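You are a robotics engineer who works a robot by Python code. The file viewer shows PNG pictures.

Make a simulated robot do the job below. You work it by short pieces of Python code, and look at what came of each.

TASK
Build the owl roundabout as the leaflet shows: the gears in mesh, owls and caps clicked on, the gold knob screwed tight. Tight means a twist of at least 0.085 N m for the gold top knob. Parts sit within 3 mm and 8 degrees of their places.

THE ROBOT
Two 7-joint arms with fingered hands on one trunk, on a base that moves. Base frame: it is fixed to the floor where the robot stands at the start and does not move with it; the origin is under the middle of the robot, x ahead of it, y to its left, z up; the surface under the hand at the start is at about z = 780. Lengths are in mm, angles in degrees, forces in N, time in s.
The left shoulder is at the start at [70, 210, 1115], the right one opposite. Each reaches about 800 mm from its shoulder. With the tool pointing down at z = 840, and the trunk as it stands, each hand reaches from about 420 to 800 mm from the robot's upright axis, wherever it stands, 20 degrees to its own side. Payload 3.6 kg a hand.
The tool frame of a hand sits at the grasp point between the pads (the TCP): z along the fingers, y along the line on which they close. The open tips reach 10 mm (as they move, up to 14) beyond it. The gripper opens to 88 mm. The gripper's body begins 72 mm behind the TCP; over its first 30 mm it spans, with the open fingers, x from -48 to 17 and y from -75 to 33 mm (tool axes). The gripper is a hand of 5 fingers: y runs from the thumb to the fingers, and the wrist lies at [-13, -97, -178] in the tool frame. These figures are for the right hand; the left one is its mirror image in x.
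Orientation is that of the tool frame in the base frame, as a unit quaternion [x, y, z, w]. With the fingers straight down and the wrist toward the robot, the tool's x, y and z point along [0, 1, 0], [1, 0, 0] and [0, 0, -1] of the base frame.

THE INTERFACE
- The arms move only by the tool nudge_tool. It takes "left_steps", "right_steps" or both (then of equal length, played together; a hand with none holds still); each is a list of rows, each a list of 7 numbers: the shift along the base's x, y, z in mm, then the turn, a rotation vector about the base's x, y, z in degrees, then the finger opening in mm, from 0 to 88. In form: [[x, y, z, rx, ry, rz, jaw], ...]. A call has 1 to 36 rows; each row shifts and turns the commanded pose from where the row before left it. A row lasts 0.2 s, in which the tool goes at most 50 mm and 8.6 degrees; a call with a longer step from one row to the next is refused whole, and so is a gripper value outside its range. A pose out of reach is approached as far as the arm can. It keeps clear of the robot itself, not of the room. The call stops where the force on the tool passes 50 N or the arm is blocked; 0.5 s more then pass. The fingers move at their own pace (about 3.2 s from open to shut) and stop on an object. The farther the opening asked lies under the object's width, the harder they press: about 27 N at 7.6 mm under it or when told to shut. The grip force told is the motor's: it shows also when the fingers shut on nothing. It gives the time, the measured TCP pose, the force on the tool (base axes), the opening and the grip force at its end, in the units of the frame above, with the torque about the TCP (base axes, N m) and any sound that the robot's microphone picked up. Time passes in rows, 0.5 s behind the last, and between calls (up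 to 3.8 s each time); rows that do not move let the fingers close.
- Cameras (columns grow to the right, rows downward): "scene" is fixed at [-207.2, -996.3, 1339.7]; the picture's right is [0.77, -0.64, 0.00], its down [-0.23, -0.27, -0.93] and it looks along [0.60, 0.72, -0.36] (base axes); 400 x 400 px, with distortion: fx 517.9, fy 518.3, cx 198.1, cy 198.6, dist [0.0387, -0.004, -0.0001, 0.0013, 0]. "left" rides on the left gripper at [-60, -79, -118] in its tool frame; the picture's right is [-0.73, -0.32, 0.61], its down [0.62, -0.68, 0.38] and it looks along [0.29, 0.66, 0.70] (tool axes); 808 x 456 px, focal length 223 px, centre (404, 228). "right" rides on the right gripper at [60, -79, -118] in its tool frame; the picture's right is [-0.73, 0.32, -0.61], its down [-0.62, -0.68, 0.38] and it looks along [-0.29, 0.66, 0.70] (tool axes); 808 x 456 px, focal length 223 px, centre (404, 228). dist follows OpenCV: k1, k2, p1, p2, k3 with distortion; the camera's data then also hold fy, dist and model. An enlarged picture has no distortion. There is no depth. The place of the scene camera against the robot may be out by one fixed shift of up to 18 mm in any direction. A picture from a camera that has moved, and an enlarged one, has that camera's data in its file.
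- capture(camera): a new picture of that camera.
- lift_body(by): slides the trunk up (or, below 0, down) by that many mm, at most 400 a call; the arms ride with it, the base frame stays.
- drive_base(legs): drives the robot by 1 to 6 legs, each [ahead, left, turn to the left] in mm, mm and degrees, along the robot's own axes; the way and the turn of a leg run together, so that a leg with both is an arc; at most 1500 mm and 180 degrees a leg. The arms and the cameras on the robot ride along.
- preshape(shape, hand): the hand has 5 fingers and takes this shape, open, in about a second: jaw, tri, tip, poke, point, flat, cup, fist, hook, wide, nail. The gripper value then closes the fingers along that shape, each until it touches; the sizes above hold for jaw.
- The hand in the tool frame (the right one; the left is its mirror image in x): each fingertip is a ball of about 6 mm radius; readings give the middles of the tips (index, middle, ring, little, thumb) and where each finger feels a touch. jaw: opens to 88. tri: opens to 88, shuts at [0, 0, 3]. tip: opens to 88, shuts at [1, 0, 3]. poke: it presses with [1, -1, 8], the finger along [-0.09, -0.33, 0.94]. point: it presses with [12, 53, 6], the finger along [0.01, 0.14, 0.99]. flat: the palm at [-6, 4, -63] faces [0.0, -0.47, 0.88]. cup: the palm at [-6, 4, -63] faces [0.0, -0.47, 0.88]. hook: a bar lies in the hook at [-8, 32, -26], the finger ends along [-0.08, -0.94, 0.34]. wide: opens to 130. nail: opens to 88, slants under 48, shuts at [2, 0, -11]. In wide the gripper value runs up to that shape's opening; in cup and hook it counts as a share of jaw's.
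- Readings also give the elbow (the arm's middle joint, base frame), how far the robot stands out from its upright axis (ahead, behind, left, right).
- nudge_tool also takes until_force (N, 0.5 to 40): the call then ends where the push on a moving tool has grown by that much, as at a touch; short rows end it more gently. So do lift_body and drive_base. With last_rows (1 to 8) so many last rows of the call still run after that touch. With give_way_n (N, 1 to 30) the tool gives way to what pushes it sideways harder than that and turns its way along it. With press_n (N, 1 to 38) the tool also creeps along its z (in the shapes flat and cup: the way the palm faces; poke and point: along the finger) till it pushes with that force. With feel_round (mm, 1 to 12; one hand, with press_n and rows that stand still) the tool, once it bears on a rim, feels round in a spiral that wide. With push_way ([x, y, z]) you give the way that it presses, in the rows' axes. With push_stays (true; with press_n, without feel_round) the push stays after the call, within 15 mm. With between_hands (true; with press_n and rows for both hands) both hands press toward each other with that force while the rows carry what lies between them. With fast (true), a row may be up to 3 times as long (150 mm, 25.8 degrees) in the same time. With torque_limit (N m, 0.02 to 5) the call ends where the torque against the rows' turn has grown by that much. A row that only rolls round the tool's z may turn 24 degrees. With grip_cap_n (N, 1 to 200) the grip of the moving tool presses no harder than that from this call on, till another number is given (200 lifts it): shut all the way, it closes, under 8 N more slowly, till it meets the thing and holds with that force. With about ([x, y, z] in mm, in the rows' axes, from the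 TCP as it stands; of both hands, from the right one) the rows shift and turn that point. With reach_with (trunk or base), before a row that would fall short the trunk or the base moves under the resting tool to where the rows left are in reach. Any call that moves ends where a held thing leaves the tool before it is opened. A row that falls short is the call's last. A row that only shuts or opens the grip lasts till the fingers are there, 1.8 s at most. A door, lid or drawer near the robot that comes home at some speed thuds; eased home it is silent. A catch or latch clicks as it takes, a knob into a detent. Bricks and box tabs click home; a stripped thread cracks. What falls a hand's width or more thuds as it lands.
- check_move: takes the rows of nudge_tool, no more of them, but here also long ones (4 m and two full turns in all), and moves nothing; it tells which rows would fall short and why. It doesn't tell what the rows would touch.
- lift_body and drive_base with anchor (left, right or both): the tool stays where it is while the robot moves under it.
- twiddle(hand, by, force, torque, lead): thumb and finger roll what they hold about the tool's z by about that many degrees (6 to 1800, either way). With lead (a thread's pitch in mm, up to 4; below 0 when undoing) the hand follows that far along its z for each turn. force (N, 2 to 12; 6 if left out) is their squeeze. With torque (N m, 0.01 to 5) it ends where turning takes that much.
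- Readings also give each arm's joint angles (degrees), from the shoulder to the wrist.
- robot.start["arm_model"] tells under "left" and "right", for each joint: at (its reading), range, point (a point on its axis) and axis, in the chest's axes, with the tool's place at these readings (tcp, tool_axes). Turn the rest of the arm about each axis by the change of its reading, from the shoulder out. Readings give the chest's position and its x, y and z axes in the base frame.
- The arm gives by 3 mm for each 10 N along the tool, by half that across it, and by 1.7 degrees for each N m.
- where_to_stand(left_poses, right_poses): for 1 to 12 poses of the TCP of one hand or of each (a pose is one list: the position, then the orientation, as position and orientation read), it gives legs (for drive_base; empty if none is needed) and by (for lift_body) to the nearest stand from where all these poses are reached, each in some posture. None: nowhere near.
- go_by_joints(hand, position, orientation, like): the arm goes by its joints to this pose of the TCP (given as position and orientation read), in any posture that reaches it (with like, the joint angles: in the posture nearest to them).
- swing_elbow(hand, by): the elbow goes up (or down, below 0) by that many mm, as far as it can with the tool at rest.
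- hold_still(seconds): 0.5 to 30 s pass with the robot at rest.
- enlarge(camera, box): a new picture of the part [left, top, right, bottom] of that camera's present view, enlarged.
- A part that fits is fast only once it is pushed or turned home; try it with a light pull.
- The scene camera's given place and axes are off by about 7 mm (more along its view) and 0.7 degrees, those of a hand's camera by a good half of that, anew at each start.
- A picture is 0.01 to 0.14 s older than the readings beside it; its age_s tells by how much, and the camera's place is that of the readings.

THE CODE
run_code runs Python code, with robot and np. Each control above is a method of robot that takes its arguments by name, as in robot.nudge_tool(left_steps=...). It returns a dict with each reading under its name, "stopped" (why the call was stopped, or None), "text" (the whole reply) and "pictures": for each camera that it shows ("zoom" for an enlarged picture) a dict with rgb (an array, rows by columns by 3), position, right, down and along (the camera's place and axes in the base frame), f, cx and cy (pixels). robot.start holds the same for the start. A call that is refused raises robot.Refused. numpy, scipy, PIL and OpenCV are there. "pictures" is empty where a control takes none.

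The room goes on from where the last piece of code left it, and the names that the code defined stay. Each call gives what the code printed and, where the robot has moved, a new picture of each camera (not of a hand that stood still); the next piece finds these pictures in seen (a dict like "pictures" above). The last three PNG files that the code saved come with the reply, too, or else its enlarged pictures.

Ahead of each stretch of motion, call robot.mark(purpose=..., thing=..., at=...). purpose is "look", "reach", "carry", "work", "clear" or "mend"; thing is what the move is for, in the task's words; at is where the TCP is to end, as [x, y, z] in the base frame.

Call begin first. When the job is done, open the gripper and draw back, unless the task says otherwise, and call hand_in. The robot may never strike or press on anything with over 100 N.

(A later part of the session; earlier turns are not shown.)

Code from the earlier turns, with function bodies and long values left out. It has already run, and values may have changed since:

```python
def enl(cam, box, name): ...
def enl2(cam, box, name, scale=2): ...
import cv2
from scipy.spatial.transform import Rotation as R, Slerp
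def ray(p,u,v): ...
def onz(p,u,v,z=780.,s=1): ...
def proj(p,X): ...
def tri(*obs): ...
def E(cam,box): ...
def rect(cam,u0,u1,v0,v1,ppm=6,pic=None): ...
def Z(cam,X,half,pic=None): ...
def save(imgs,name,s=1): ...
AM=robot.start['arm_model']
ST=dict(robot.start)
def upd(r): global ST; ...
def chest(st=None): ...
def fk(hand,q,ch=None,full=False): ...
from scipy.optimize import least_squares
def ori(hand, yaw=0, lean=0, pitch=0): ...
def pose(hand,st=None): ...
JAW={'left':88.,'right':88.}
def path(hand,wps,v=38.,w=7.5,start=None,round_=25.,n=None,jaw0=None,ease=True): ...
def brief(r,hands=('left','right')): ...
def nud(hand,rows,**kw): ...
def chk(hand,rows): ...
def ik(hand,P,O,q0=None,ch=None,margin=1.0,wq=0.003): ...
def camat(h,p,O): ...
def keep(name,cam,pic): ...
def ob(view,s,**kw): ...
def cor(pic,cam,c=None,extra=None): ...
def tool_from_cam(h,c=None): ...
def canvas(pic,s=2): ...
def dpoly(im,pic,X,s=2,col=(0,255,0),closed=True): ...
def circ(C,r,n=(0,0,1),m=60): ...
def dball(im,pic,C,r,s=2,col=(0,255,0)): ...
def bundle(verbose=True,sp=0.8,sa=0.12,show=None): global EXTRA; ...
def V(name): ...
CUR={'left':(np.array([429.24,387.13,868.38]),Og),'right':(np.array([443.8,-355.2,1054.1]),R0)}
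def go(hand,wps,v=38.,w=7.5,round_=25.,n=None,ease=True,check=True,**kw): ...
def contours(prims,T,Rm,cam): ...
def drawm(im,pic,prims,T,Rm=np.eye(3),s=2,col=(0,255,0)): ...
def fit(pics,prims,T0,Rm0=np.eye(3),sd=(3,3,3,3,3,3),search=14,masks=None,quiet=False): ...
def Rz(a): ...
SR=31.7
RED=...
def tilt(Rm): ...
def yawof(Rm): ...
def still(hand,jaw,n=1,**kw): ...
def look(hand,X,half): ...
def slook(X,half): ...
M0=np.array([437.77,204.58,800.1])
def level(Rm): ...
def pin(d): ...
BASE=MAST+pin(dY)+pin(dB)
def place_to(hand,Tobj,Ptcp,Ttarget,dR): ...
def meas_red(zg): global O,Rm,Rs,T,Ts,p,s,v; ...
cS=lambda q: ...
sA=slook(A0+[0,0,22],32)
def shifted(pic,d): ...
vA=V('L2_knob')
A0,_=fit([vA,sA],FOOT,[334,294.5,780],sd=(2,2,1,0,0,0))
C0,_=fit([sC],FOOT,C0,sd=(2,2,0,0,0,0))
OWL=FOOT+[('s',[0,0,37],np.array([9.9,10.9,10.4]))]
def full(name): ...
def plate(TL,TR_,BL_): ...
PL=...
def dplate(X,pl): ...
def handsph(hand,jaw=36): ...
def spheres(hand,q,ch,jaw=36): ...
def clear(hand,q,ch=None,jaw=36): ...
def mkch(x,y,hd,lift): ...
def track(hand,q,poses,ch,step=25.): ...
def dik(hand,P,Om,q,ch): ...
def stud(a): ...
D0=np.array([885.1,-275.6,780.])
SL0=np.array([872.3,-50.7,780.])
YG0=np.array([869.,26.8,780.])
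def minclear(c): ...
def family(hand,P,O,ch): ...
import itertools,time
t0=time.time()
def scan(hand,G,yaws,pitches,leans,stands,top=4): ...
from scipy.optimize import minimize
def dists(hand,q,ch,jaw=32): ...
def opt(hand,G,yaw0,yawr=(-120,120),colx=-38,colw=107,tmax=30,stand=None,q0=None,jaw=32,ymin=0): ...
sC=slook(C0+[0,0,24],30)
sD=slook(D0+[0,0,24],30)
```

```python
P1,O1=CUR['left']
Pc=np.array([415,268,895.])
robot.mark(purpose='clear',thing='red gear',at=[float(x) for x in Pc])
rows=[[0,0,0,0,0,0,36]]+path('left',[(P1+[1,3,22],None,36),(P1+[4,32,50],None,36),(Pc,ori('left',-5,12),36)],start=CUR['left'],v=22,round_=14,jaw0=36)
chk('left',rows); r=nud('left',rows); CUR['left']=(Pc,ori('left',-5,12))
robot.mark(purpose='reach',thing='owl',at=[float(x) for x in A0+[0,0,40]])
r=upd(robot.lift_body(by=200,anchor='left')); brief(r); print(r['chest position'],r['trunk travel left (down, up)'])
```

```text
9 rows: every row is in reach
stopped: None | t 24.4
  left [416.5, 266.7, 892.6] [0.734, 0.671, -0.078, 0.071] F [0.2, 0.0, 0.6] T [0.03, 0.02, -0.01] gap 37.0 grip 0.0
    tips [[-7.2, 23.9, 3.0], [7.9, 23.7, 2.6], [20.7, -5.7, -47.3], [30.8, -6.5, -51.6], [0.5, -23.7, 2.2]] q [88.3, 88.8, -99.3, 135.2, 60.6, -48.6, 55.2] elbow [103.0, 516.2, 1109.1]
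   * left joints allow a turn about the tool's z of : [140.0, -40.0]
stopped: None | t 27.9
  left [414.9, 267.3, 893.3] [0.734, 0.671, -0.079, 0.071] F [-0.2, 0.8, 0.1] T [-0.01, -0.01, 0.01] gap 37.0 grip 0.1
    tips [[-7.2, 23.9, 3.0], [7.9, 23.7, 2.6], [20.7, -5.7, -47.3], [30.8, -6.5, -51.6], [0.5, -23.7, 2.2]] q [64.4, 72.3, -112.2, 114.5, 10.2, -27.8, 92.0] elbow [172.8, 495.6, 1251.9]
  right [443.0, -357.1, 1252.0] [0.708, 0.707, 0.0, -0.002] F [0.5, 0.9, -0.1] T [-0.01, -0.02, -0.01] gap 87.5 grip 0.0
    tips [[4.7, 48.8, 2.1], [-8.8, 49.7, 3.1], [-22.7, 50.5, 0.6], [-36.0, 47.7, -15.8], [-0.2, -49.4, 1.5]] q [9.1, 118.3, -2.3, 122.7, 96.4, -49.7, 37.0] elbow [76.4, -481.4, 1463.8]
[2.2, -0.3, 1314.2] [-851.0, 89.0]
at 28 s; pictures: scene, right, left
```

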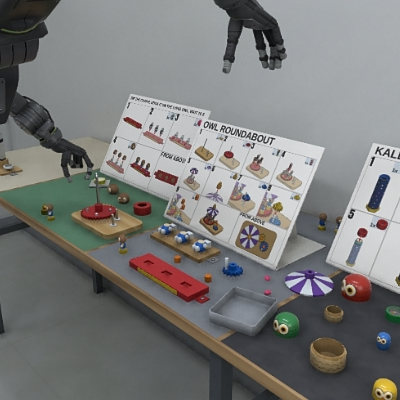

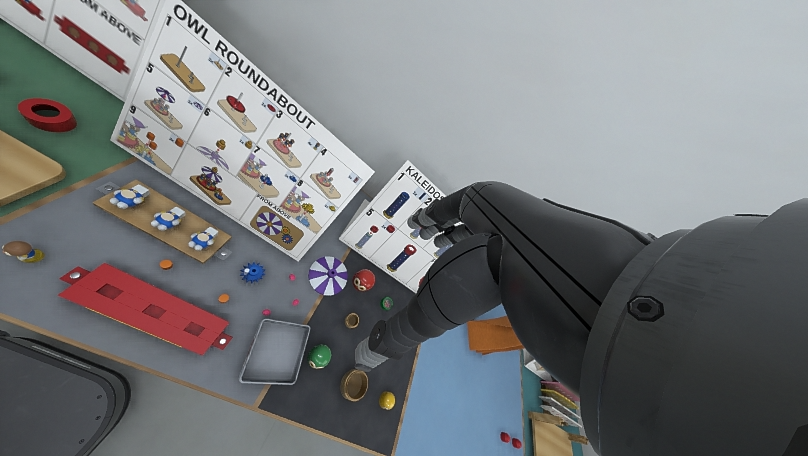

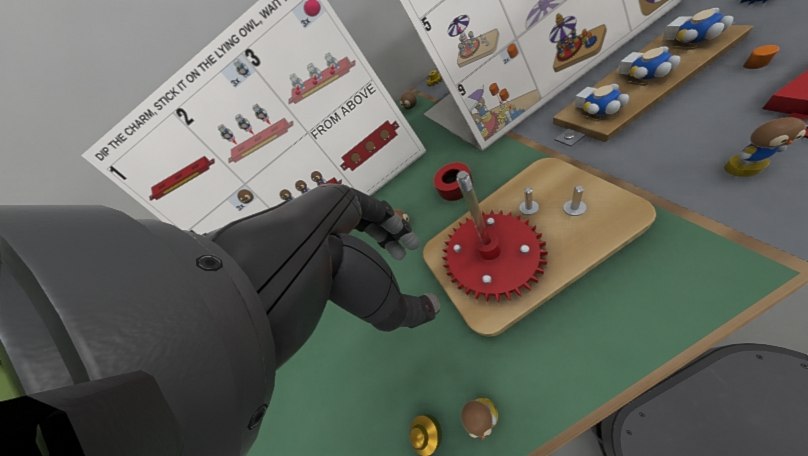

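```python
v=look('left',M0+[0,-30,30],75); p,O=tool_from_cam('left')
Tb,Rb=fit(v,BASE,M0,sd=(2,2,2,.15,.15,.15),search=10)
T,Rm=fit(v,RED,Tb,Rz(4.4),sd=(1,1,.5,.5,.5,3),search=3); print('gear',T-Tb,yawof(Rm),tilt(Rm))
CUR['left']=(p+M0-Tb,CUR['left'][1]); print(CUR['left'][0])
im=canvas(v); drawm(im,v,BASE,Tb,Rb,col=(255,255,0)); drawm(im,v,RED,T,Rm); save(im,'a.png')
va=shifted(look('left',A0+[0,20,25],30),M0-Tb)
BEAK=[('s',[-10.2,0,35.6],np.array([1.5,1.3,1.8]))]
Ta,Ra=fit(va,OWL,A0,Rz(-15),sd=(1,1,.3,0,0,3)); print(Ta,yawof(Ra))
im=canvas(va); drawm(im,va,OWL+BEAK,Ta,Rz(-15)); save(im,'b.png')
GY=yawof(Rm)
for d in (0,10):
    rows=path('left',[(A0+[0,0,85],ori('left',30-d),36),(A0+[0,0,40],None,None),(A0+[0,0,95],None,None),(stud(135+GY)+[0,0,65],ori('left',49-d),None),(stud(135+GY)+[0,0,38],None,None)],start=CUR['left'])
    chk('left',rows)
    res=track('left',ST['left_joint angles'],[(A0+[0,0,80],ori('left',31-d)),(A0+[0,0,38],ori('left',31-d)),(stud(139.4)+[0,0,65],ori('left',49-d)),(stud(139.4)+[0,0,38],ori('left',49-d))],chest())
    print([(q.round().tolist(),e) for q,e in res])
```

```text
fit: shift [[1.0, -1.0]] d [-0.76  0.12  1.43 -0.05  0.03 -0.04] +- [0.18 0.1  0.22 0.03 0.07 0.08] inl 232 / 331
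fit: shift [[1.0, 1.0]] d [-0.55  0.06  0.36 -0.06 -0.22  0.04] +- [0.1  0.06 0.18 0.13 0.13 0.12] inl 239 / 289
gear [-0.55  0.06  0.36] 4.44 [-0.22  0.06]
[414.78 268.24 892.67]
fit: shift [[1.0, 2.0]] d [-0.16  0.12 -0.06 -0.   -0.    2.54] +- [0.02 0.04 0.21 0.   0.   1.31] inl 83 / 134
[333.66 293.56 780.21] -12.46
14 rows: every row is in reach
[([48.0, 66.0, -109.0, 125.0, 1.0, -75.0, 123.0], 0.1), ([45.0, 62.0, -110.0, 116.0, -2.0, -72.0, 127.0], 0.0), ([80.0, 36.0, -134.0, 112.0, 35.0, -81.0, 151.0], 0.1), ([77.0, 34.0, -134.0, 108.0, 33.0, -79.0, 152.0], 0.0)]
12 rows: every row is in reach
[([49.0, 69.0, -110.0, 125.0, -4.0, -67.0, 116.0], 0.1), ([46.0, 64.0, -111.0, 116.0, -7.0, -65.0, 121.0], 0.0), ([76.0, 42.0, -129.0, 115.0, 25.0, -80.0, 140.0], 0.0), ([73.0, 39.0, -130.0, 110.0, 24.0, -77.0, 141.0], 0.0)]
at 28 s; pictures: scene, a.png, b.png
```

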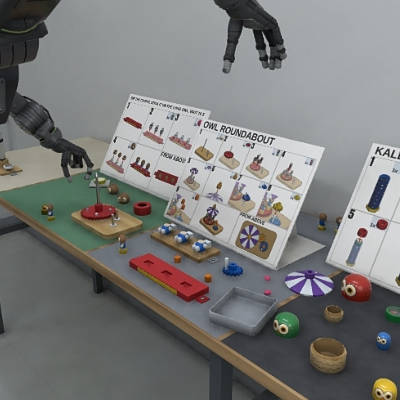

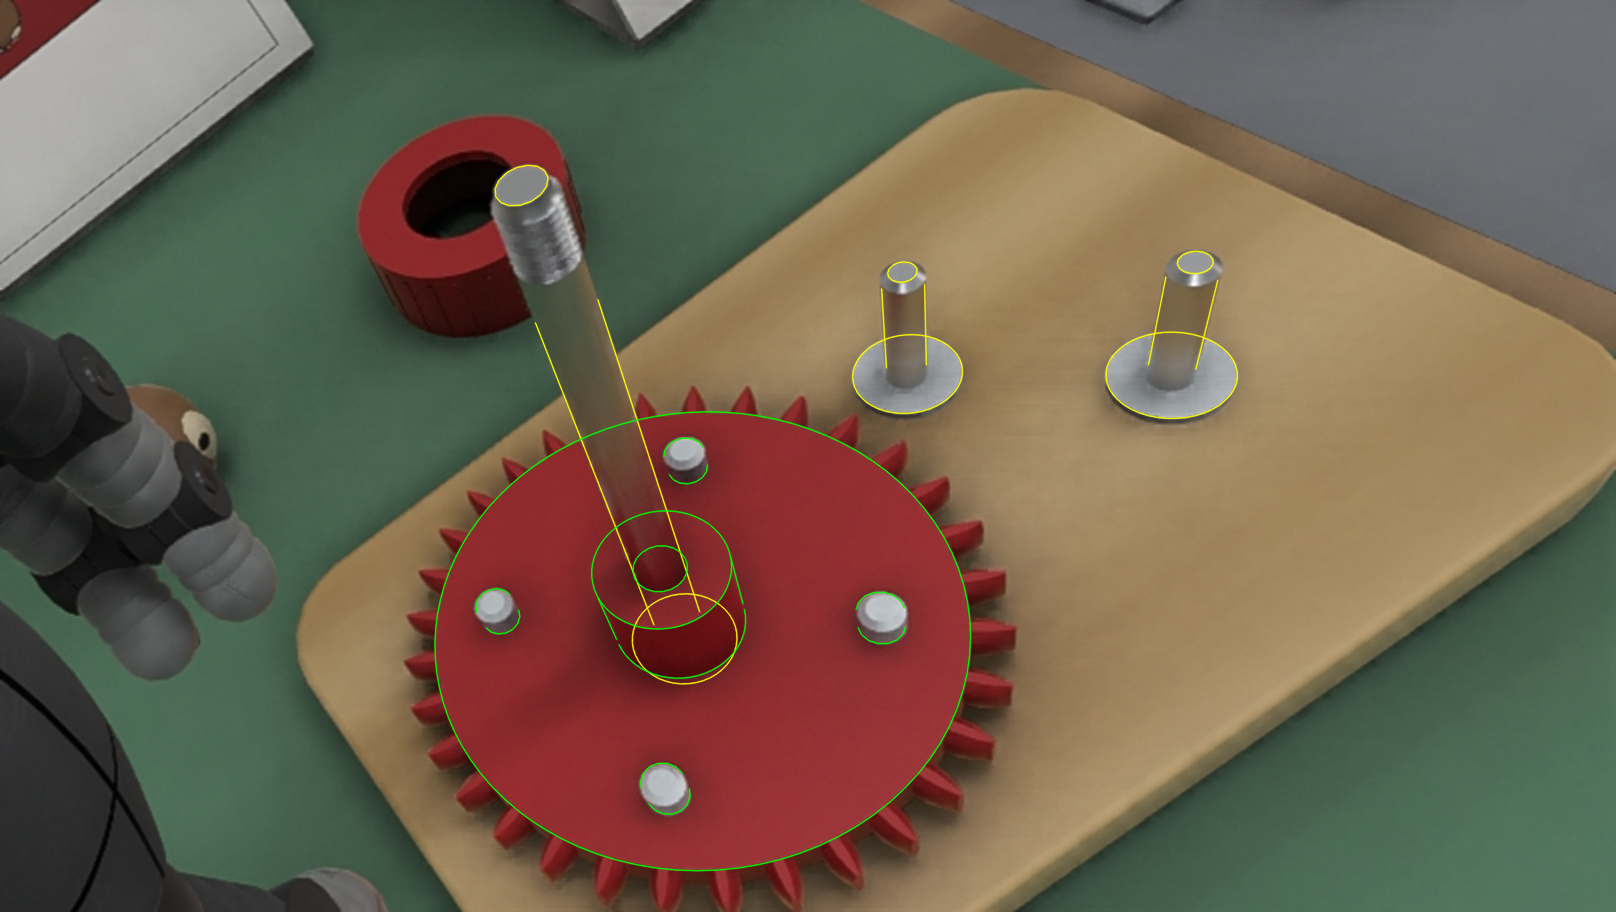

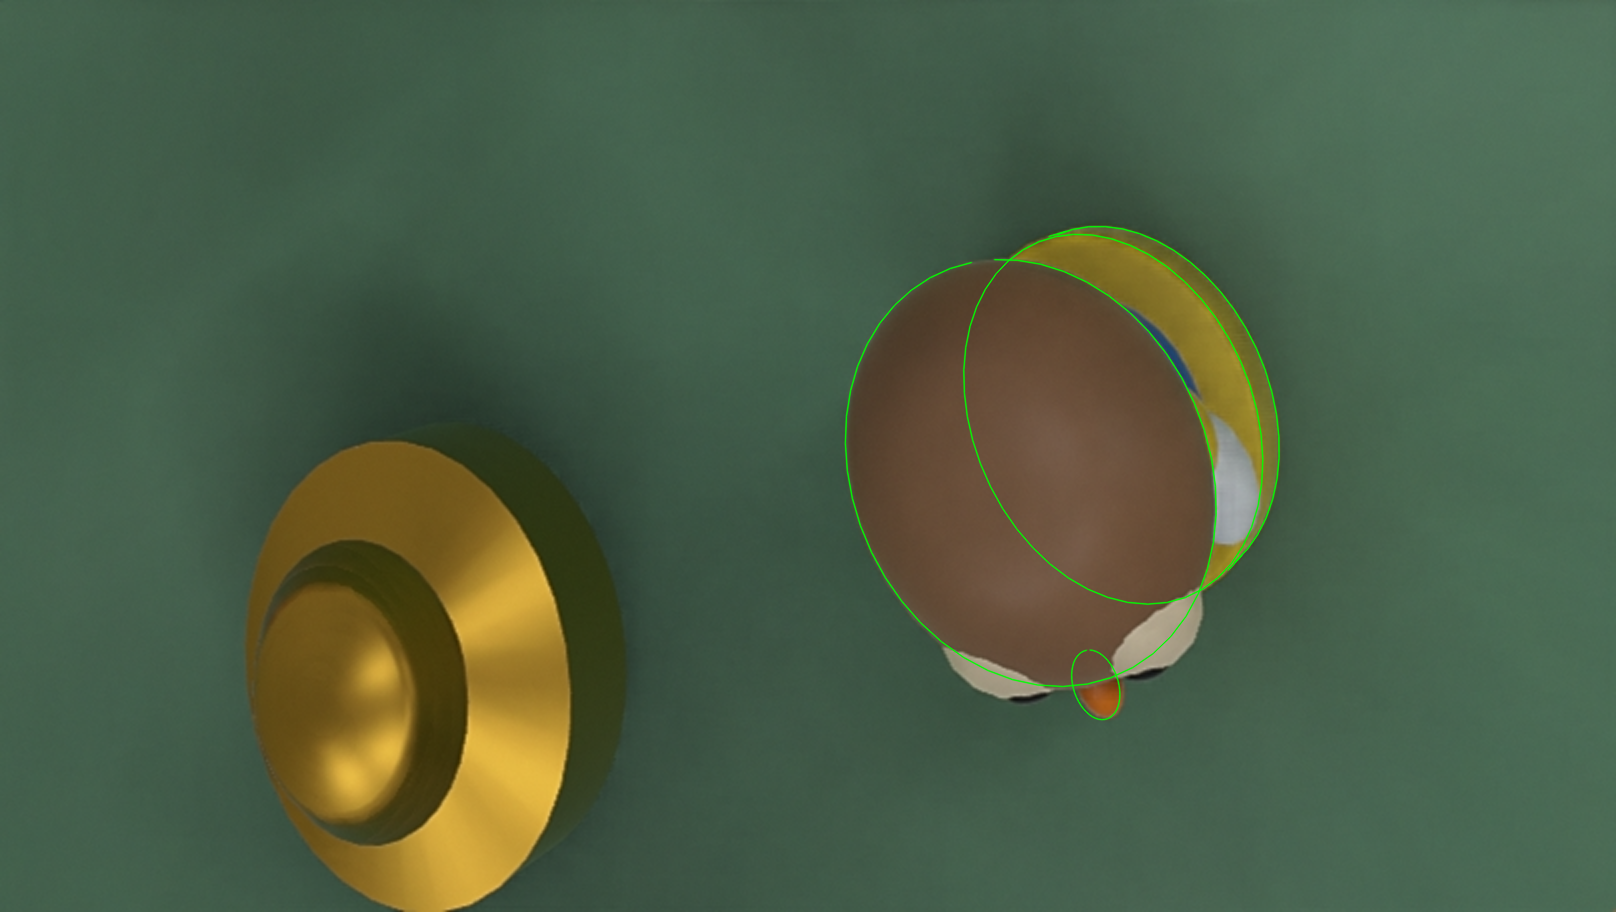

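```python
A0=np.array([333.7,293.5,780.2]); OA=ori('left',20,0,-8)
GH=np.array([0,0,2.5])
Pg=A0+[0,0,37]-OA.apply(GH)
r=go('left',[(Pg+[0,0,48],OA,36),(Pg,None,36)],v=26,w=6.5,round_=18)
def meas_owl(hand,T0,R0_,sd=(2,2,2,.2,.2,3),scene=True,name='a.png',half=38,search=14,prims=None):
    prims=prims or OWL
    v=look(hand,T0+[0,0,24],half); p,O=tool_from_cam(hand)
    T,Rm=fit(v,prims,T0,R0_,sd=sd,search=search); print('owl',T,'tilt',tilt(Rm),'yaw',yawof(Rm),'head in tool',O.inv().apply(T+Rm@[0,0,37]-p))
    im=canvas(v,1.5); drawm(im,v,prims+BEAK,T,Rm,s=1.5); ims=[im]
    if scene:
        s=slook(T0+[0,0,28],42); im=canvas(s,1.71); drawm(im,s,prims,T,Rm,s=1.71); ims.append(im[:684])
    save(ims,name); return T,Rm,p,O,v
T,Rm,p,O,v=meas_owl('left',A0,Rz(-14.5))
```

```text
stopped: None | t 30.1
  left [335.1, 293.6, 819.2] [0.571, 0.818, -0.057, -0.041] F [0.3, -0.2, -0.5] T [-0.02, 0.0, 0.01] gap 37.0 grip 0.0
    tips [[-7.2, 23.9, 3.0], [7.9, 23.7, 2.6], [20.7, -5.7, -47.3], [30.8, -6.5, -51.6], [0.5, -23.7, 2.2]] q [52.2, 65.4, -113.8, 115.8, 5.3, -57.6, 114.0] elbow [183.4, 475.1, 1213.2]
   * left joints allow a turn about the tool's z of : [340.0, -70.0]
    CUR [334.03 293.62 819.68] cam-derived [332.28 294.06 818.87] rot err [-0.04  0.24  0.08]
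fit: shift [[2.0, 13.0]] d [-2.06  0.25 -0.14  0.04 -0.42  1.39] +- [0.05 0.1  0.24 0.11 0.08 1.86] inl 98 / 134
owl [331.64 293.75 780.06] tilt [-0.42 -0.05] yaw -13.11 head in tool [ 0.   -0.71  1.94]
at 30 s; pictures: scene, left, a.png
```

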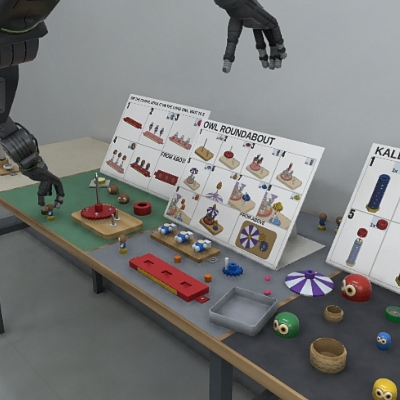

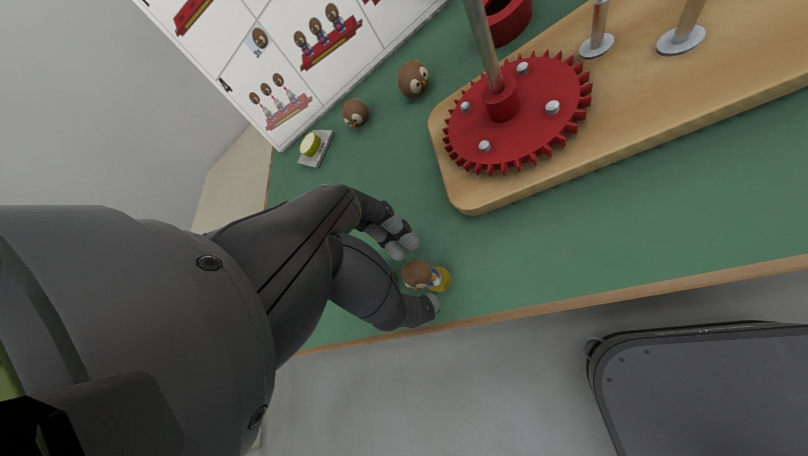

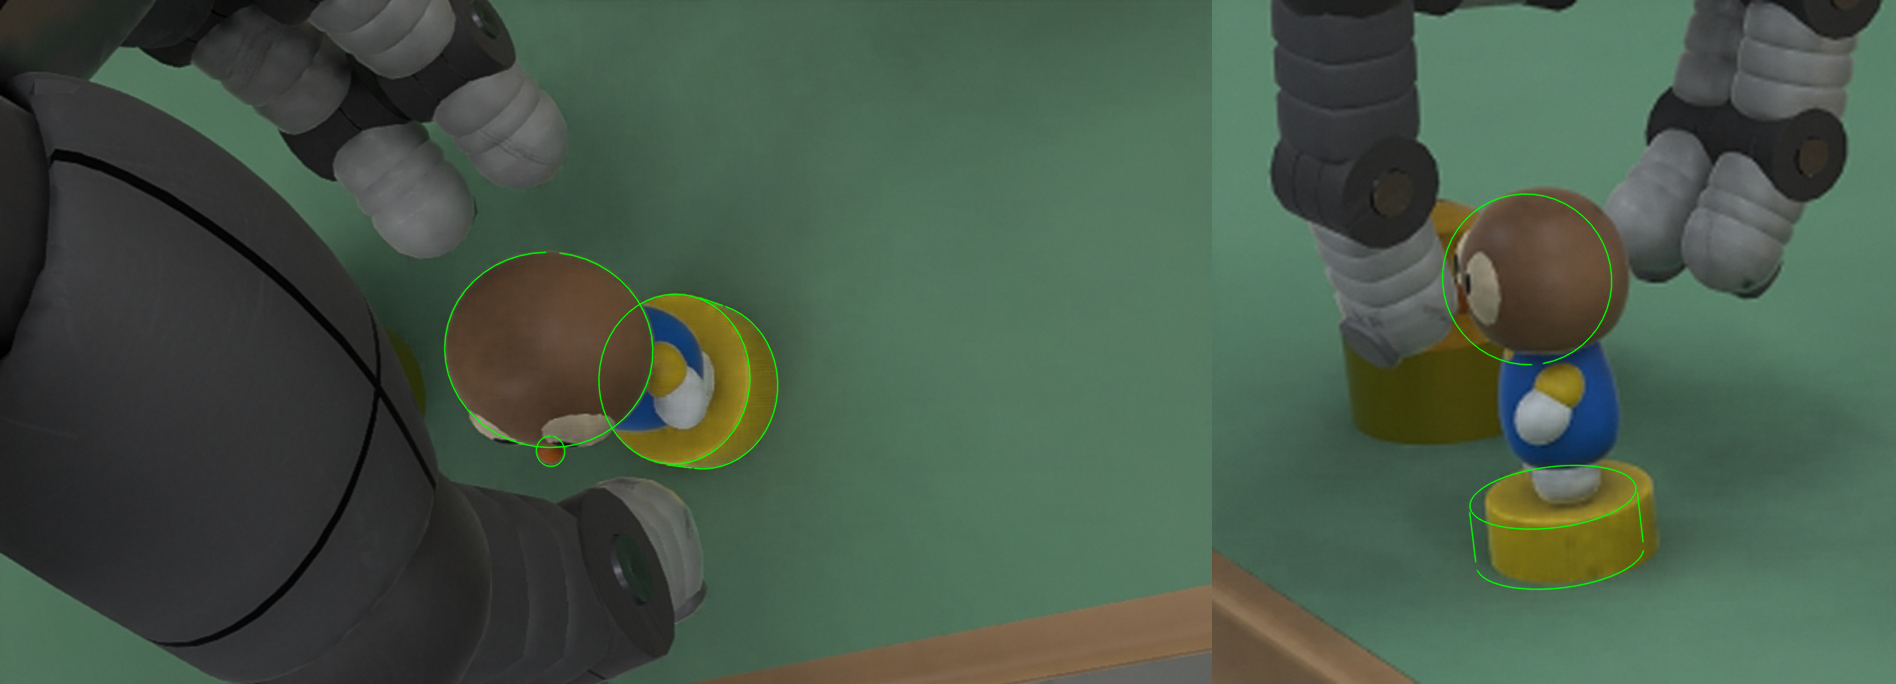

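```python
CUR['left']=(p+A0-T,OA)
d=OA.apply([0,-0.7,-0.4])
r=nud('left',[[*map(float,d),0,0,0,27],[0,0,0,0,0,0,0],[0,0,0,0,0,0,0]],grip_cap_n=10)
CUR['left']=(CUR['left'][0]+d,OA)
T,Rm,p,O,v=meas_owl('left',A0,Rz(-14.5),sd=(2,2,2,4,4,4))
```

```text
stopped: None | t 32.8
  left [334.2, 292.7, 821.1] [0.571, 0.818, -0.057, -0.041] F [0.0, 0.4, 0.8] T [0.02, -0.01, -0.02] gap 12.7 grip 8.3
    tips [[-8.1, 13.8, 3.2], [7.0, 13.8, 3.7], [21.4, -5.7, -51.7], [29.8, -6.8, -57.6], [0.1, -12.6, 3.2]] q [52.2, 65.5, -113.7, 116.3, 5.3, -57.9, 114.0] elbow [181.4, 475.7, 1211.7]
   * left_mean force : [-0.11, 0.05, 0.57]
   * left_touch : [[-5.5, 8.8, 4.4], [4.9, 11.0, 3.8], None, None, [0.1, -9.2, 1.9]]
   * right_mean force : [-0.03, 0.0, 0.05]
   * left joints allow a turn about the tool's z of : [340.0, -70.0]
fit: shift [[-6.0, 11.0]] d [-2.16  0.63  2.01  0.02  1.53  1.79] +- [0.06 0.12 0.33 0.14 0.14 2.27] inl 89 / 134
owl [331.54 294.13 782.21] tilt [ 1.53 -0.  ] yaw -12.71 head in tool [0.07 0.34 1.94]
at 33 s; pictures: scene, left, a.png
```

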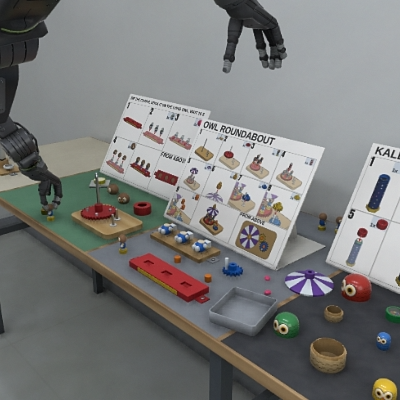

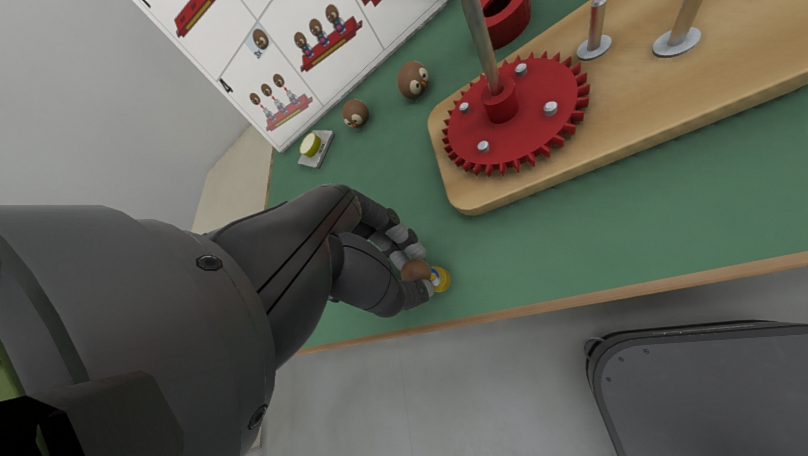

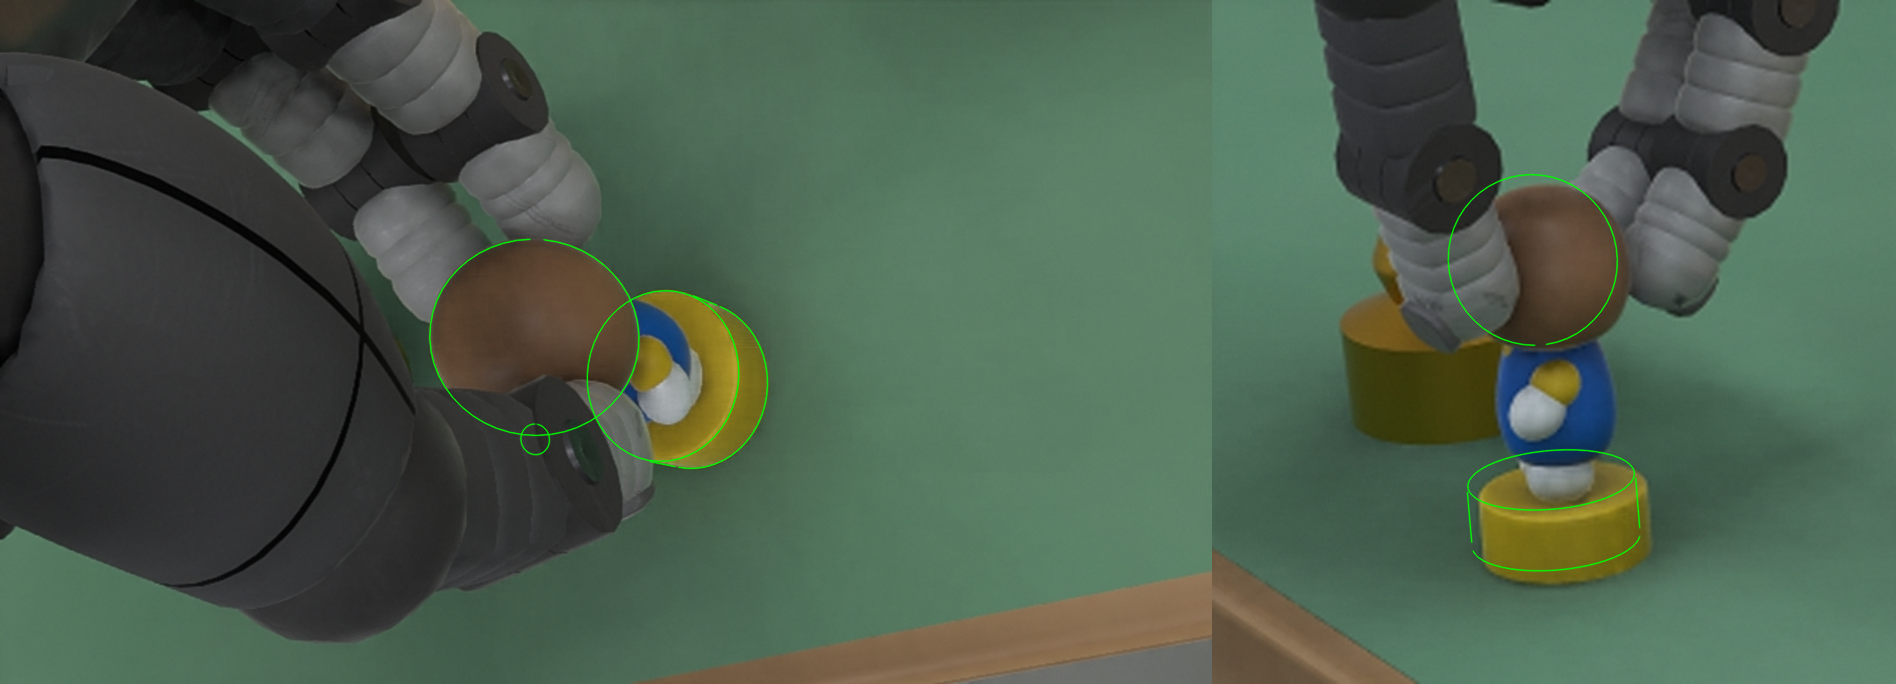

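```python
HOLD={}
def sethold(hand,T,Rm,p,O): HOLD[hand]=(O.inv().apply(T-p),O.as_matrix().T@Rm)
def held(hand,pO=None):
    p,O=pO or tool_from_cam(hand); return p+O.apply(HOLD[hand][0]),O.as_matrix()@HOLD[hand][1]
def tcp_for(hand,T,Rm):
    O=R.from_matrix(Rm@HOLD[hand][1].T); return np.array(T,float)-O.apply(HOLD[hand][0]),O
def F(x): return [float(a) for a in x]
sethold('left',T,Rm,p,O)
S2_=stud(135+GY)+[-0.4,0,0]
Pn,On=tcp_for('left',S2_,Rz(GY+1.5))
robot.mark(purpose='carry',thing='owl',at=F(Pn))
P1=CUR['left'][0]
r=go('left',[(P1+[0,0,35],None,0),((P1+Pn)/2*[1,1,0]+[0,0,880],ori('left',31,0,-8),0),(Pn+[0,0,30],On,0),(Pn+[0,0,13],On,0)],v=24,round_=14)
def meas_on_gear(hand,slot,prims=None,name='a.png',half=62):
    """pose of the held owl against its stud, both from one hand picture"""
    global GY,GT
    p,O=tool_from_cam(hand); T0,R0_=held(hand,(p,O))
    v=look(hand,M0+[0,0,20],half); Tg,Rg=fit(v,RED,M0,Rz(GY),sd=(2,2,2,.5,.5,4),search=10)
    vo=look(hand,T0+[0,0,20],34); T,Rm=fit(vo,OWL,T0,R0_,sd=(2,2,1,4,4,2),search=8)
    GY=yawof(Rg); a=np.radians(45+90*(slot-1)); S=Tg+Rg@[SR*np.cos(a),SR*np.sin(a),8]
    sethold(hand,T,Rm,p,O); CUR[hand]=(p+M0-Tg,CUR[hand][1])
    print('gear yaw',GY,'tilt',tilt(Rg),'| owl - stud',T-S,'owl tilt',tilt(Rm),'yaw',yawof(Rm),'head in tool',O.inv().apply(T+Rm@[0,0,37]-p))
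    im=canvas(v,1); drawm(im,v,RED,Tg,Rg,s=1,col=(255,255,0)); im2=canvas(vo,1); drawm(im2,vo,OWL,T,Rm,s=1)
    s=slook(S+[0,0,25],48); im3=canvas(s,2.28); drawm(im3,s,OWL,T+M0-Tg,Rm,s=2.28)
    save([np.vstack([im,im2]),im3[:912]],name); return T-S,Rm
e,Rm=meas_on_gear('left',2)
```

```text
stopped: None | t 35.1
  left [412.7, 224.5, 863.0] [0.435, 0.899, -0.054, -0.022] F [-0.6, -0.1, -0.8] T [-0.02, 0.03, 0.02] gap 12.3 grip 10.0
    tips [[-8.9, 11.8, 2.8], [6.1, 13.0, 3.2], [21.9, -3.8, -54.8], [31.3, -5.3, -59.8], [-0.9, -12.7, 2.7]] q [57.6, 50.4, -104.3, 112.8, 23.8, -78.3, 121.7] elbow [250.0, 428.6, 1193.8]
   * left_touch : [[-5.6, 8.7, 2.0], [5.0, 9.1, 3.7], None, None, [-0.8, -9.7, 3.9]]
   * left joints allow a turn about the tool's z of : [360.0, -60.0]
    CUR [413.24 225.08 860.07] cam-derived [411.32 225.08 862.77] rot err [ 0.13  0.17 -0.5 ]
fit: shift [[0.0, 6.0]] d [-1.6  -0.16  0.52  0.08 -0.11 -0.41] +- [0.05 0.06 0.14 0.12 0.12 0.11] inl 215 / 289
fit: shift [[8.0, 5.0]] d [-0.64 -2.39 -0.62 -2.06  1.29 -0.67] +- [0.04 0.15 0.35 0.17 0.13 1.75] inl 54 / 134
gear yaw 4.03 tilt [-0.11 -0.08] | owl - stud [-1.6  -2.3  14.58] owl tilt [1.46 1.91] yaw 4.74 head in tool [-0.88 -0.08  2.65]
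at 35 s; pictures: scene, left, a.png
```

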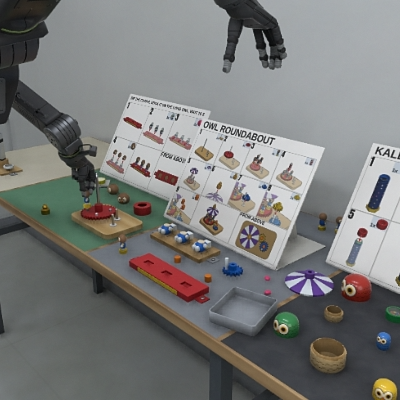

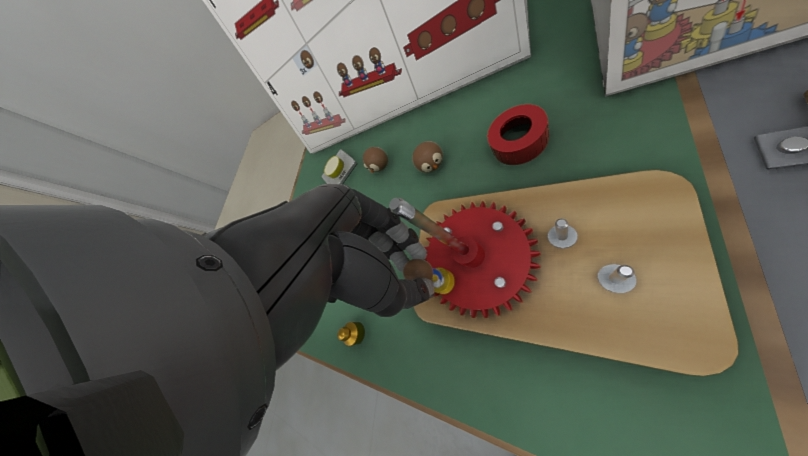

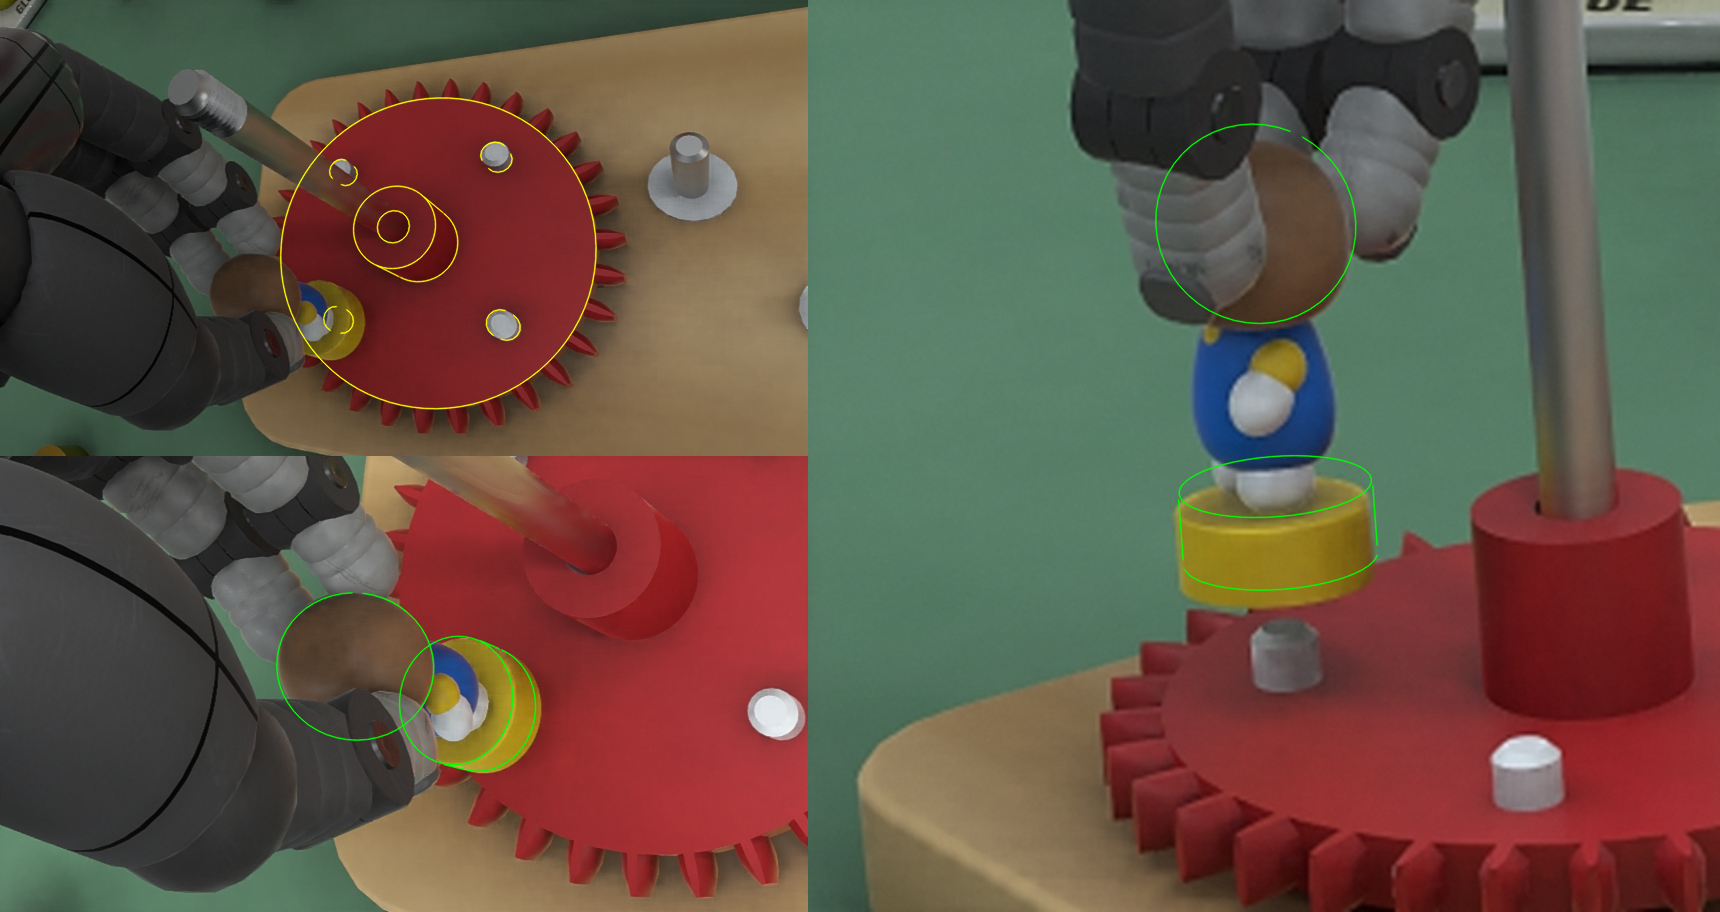

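```python
def grads(p):
    if '_g' not in p:
        lab=cv2.GaussianBlur(cv2.cvtColor(p['rgb'],cv2.COLOR_RGB2LAB).astype(np.float32),(0,0),0.8)
        p['_g']=(cv2.Sobel(lab,cv2.CV_32F,1,0)/8,cv2.Sobel(lab,cv2.CV_32F,0,1)/8)
    return p['_g']
def score(pics,prims,T,Rm):
    tot=0
    for p in pics:
        g=grads(p); U=[];N=[]
        for X in contours(prims,T,Rm,p['position']):
            u=proj(p,X); t=np.gradient(u,axis=0); t/=np.linalg.norm(t,axis=1,keepdims=True)+1e-9; U.append(u); N.append(np.stack([t[:,1],-t[:,0]],1))
        U=(np.vstack(U)-0.5).astype(np.float32)[None]; N=np.vstack(N)
        gx=cv2.remap(g[0],U[...,0],U[...,1],cv2.INTER_LINEAR)[0]; gy=cv2.remap(g[1],U[...,0],U[...,1],cv2.INTER_LINEAR)[0]
        tot+=np.sqrt(np.minimum(np.linalg.norm(gx*N[:,:1]+gy*N[:,1:],axis=1),25)).sum()
    return tot
def mfit(pics,prims,T0,Rm0,sd=(2,2,2,4,4,2),n=14,search=10,pivot=(0,0,0),seed=0):
    if isinstance(pics,dict): pics=[pics]
    rng=np.random.default_rng(seed); best=None; sd=np.array(sd,float); T0=np.array(T0,float); pv=np.array(pivot,float)
    for i in range(n):
        Tc,Rc,k=(T0,Rm0,1.) if i<n*0.6 else (best[1],best[2],0.35)
        d=rng.normal(size=6)*sd*k*(i>0)*[1,1,1,1,1,0]; Ri=R.from_rotvec(d[3:],degrees=True).as_matrix()@Rc; Ti=Tc+Rc@pv-Ri@pv+d[:3]*0.5
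        T,Rm=fit(pics,prims,Ti,Ri,sd=sd,search=search if k==1 else 2,quiet=True); sc=score(pics,prims,T,Rm)
        if best is None or sc>best[0]: best=(sc,T,Rm)
    return best[1],best[2]
ARMS=[]
def meas_on_gear(hand,slot,name='a.png',half=62,usescene=True):
    global GY,VO,VS
    p,O=tool_from_cam(hand); T0,R0_=held(hand,(p,O))
    v=look(hand,M0+[0,0,20],half); Tg,Rg=mfit(v,RED,M0,Rz(GY),sd=(2,2,2,.5,.5,4),n=3)
    sg=slook(M0+[0,0,15],60); Ts,Rs=fit(sg,RED,M0,Rg,sd=(.5,.5,.3,.2,.2,.2),search=5,quiet=True)
    GY=yawof(Rg); a=np.radians(45+90*(slot-1)); S=M0+Rg@[SR*np.cos(a),SR*np.sin(a),8]
    VO=vo=shifted(look(hand,T0+[0,0,20],34),M0-Tg); VS=s=shifted(slook(T0+M0-Tg+[0,0,18],42),M0-Ts); p=p+M0-Tg
    T,Rm=mfit([vo,s] if usescene else [vo],OWL,T0+M0-Tg,R0_,pivot=(0,0,37))
    sethold(hand,T,Rm,p,O); CUR[hand]=(p,CUR[hand][1])
    print('gear yaw',GY,'tilt',tilt(Rg),'scene sees gear at',Ts-M0,'| owl - stud',T-S,'owl tilt',tilt(Rm),'yaw',yawof(Rm),'head in tool',O.inv().apply(T+Rm@[0,0,37]-p))
    im=canvas(v,1); drawm(im,v,RED,Tg,Rg,s=1,col=(255,255,0)); im2=canvas(vo,1); drawm(im2,vo,OWL,T,Rm,s=1)
    im3=canvas(s,2.28); drawm(im3,s,OWL,T,Rm,s=2.28)
    save([np.vstack([im,im2]),im3[:912]],name); return T-S,Rm
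e,Rm=meas_on_gear('left',2)
```

```text
gear yaw 4.04 tilt [-0.13 -0.13] scene sees gear at [-0.38  0.15 -0.17] | owl - stud [-1.76 -2.63 12.82] owl tilt [2.19 3.92] yaw -0.25 head in tool [-0.31  0.95  4.33]
at 35 s; pictures: a.png
```

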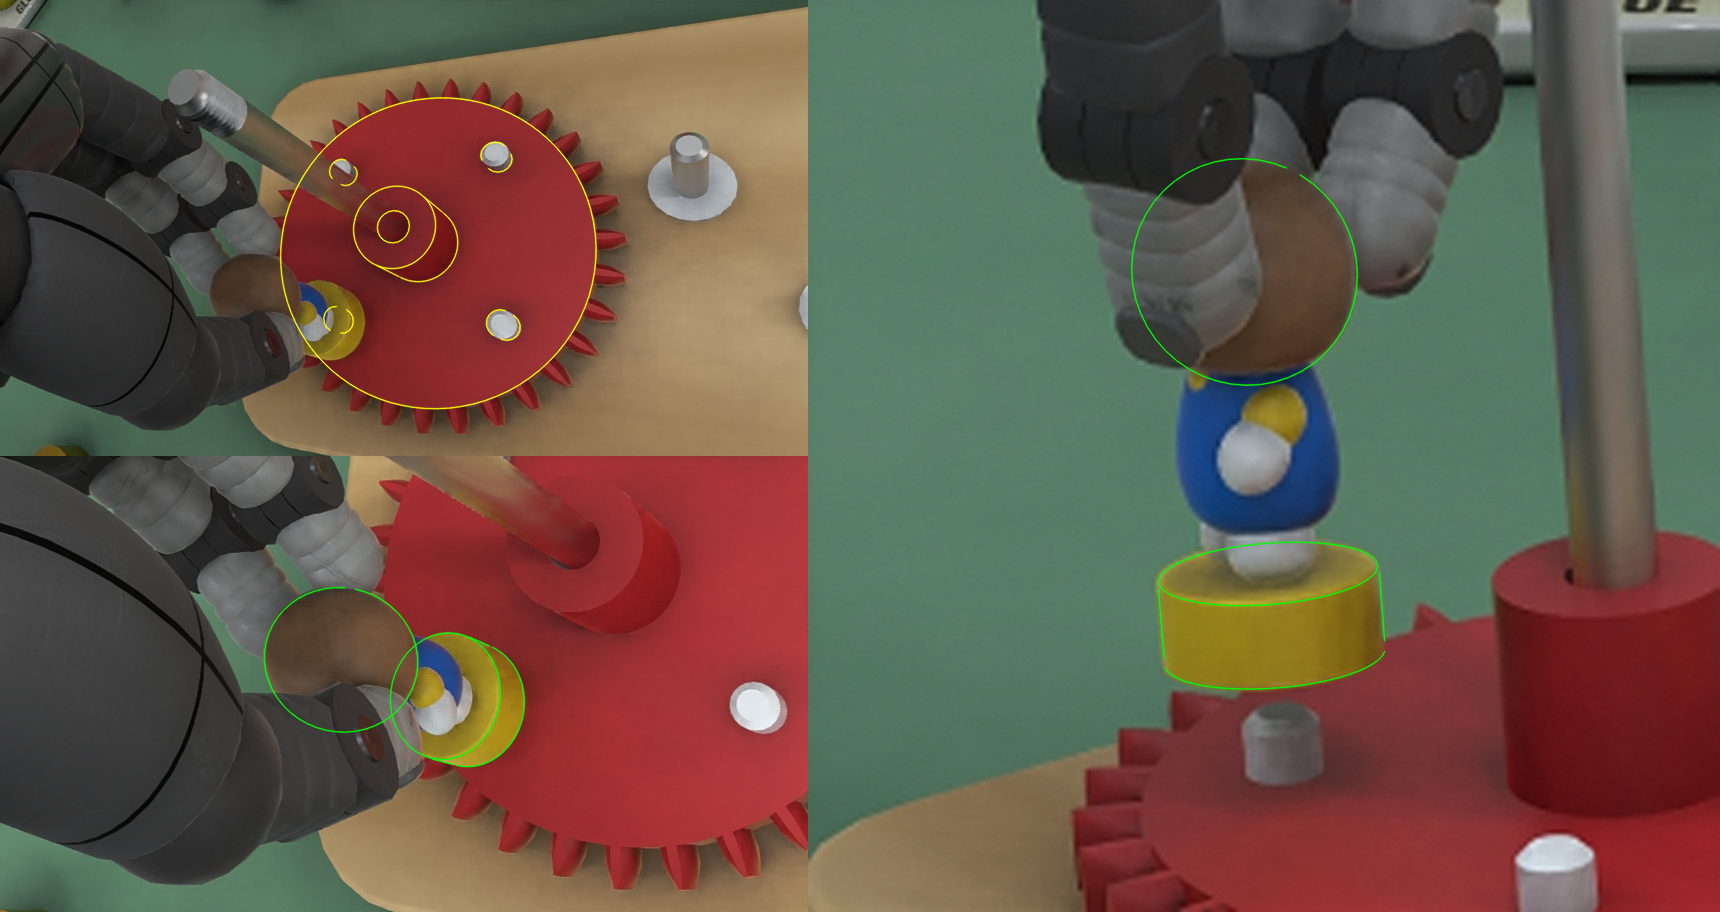

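```python
def armfit(uL,uR):
    f=lambda x: np.r_[proj(sA,A0+Rz(-14.5)@[x[0],-x[1],x[2]])-np.array(uL)/1.5, proj(vA,A0+Rz(-14.5)@x)-np.array(uR)/2]
    s=least_squares(f,[0,7,20]); return s.x,s.fun
hx,er=armfit((287,340),(886,352)); sx,er2=armfit((305,309),(913,321)); print(hx,er,sx,er2)
ARMS=[('s',hx*[1,sg,1],np.array([3.2,2.3,3.4])) for sg in(1,-1)]+[('s',sx*[1,sg,1],np.array([2.9,2.2,3.0])) for sg in(1,-1)]
def correct(hand,e,Rm,ztarget,dyaw=0,n=2):
    T,_=held(hand,CUR[hand]); dR=R.from_euler('z',dyaw,degrees=True)*level(Rm)
    Pn,On=place_to(hand,T,CUR[hand][0],T-e+[0,0,ztarget],dR)
    return go(hand,[(Pn,On,JAW[hand])],n=max(n,int(np.degrees(dR.magnitude())/5)+1),ease=False)
r=correct('left',e,Rm,7.5)
e,Rm=meas_on_gear('left',2)
```

```text
[-1.98 10.21 22.47] [10.1  -0.43  5.33  5.32] [-0.54  7.98 25.26] [ 2.49 -0.12  1.3   1.31]
stopped: None | t 36.0
  left [413.2, 223.5, 857.6] [0.432, 0.901, -0.015, -0.021] F [0.3, -0.1, -0.4] T [0.02, -0.01, 0.02] gap 12.3 grip 9.9
    tips [[-8.9, 11.8, 2.8], [6.1, 13.0, 3.2], [21.9, -3.8, -54.8], [31.3, -5.3, -59.8], [-0.9, -12.7, 2.7]] q [62.5, 46.1, -112.8, 111.6, 22.5, -81.3, 128.1] elbow [270.1, 413.0, 1196.0]
   * left_touch : [[-6.1, 8.7, 2.8], [5.6, 9.9, 4.3], None, None, [-1.3, -9.2, 2.9]]
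   * left joints allow a turn about the tool's z of : [360.0, -50.0]
    CUR [413.11 225.03 856.97] cam-derived [410.82 225.15 857.33] rot err [0.21 0.22 0.11]
gear yaw 4.28 tilt [-0.22 -0.23] scene sees gear at [-0.37  0.17 -0.19] | owl - stud [ 0.5  -1.23  6.78] owl tilt [0.27 0.17] yaw -2.1 head in tool [-0.27  1.25  4.56]
at 36 s; pictures: scene, left, a.png
```

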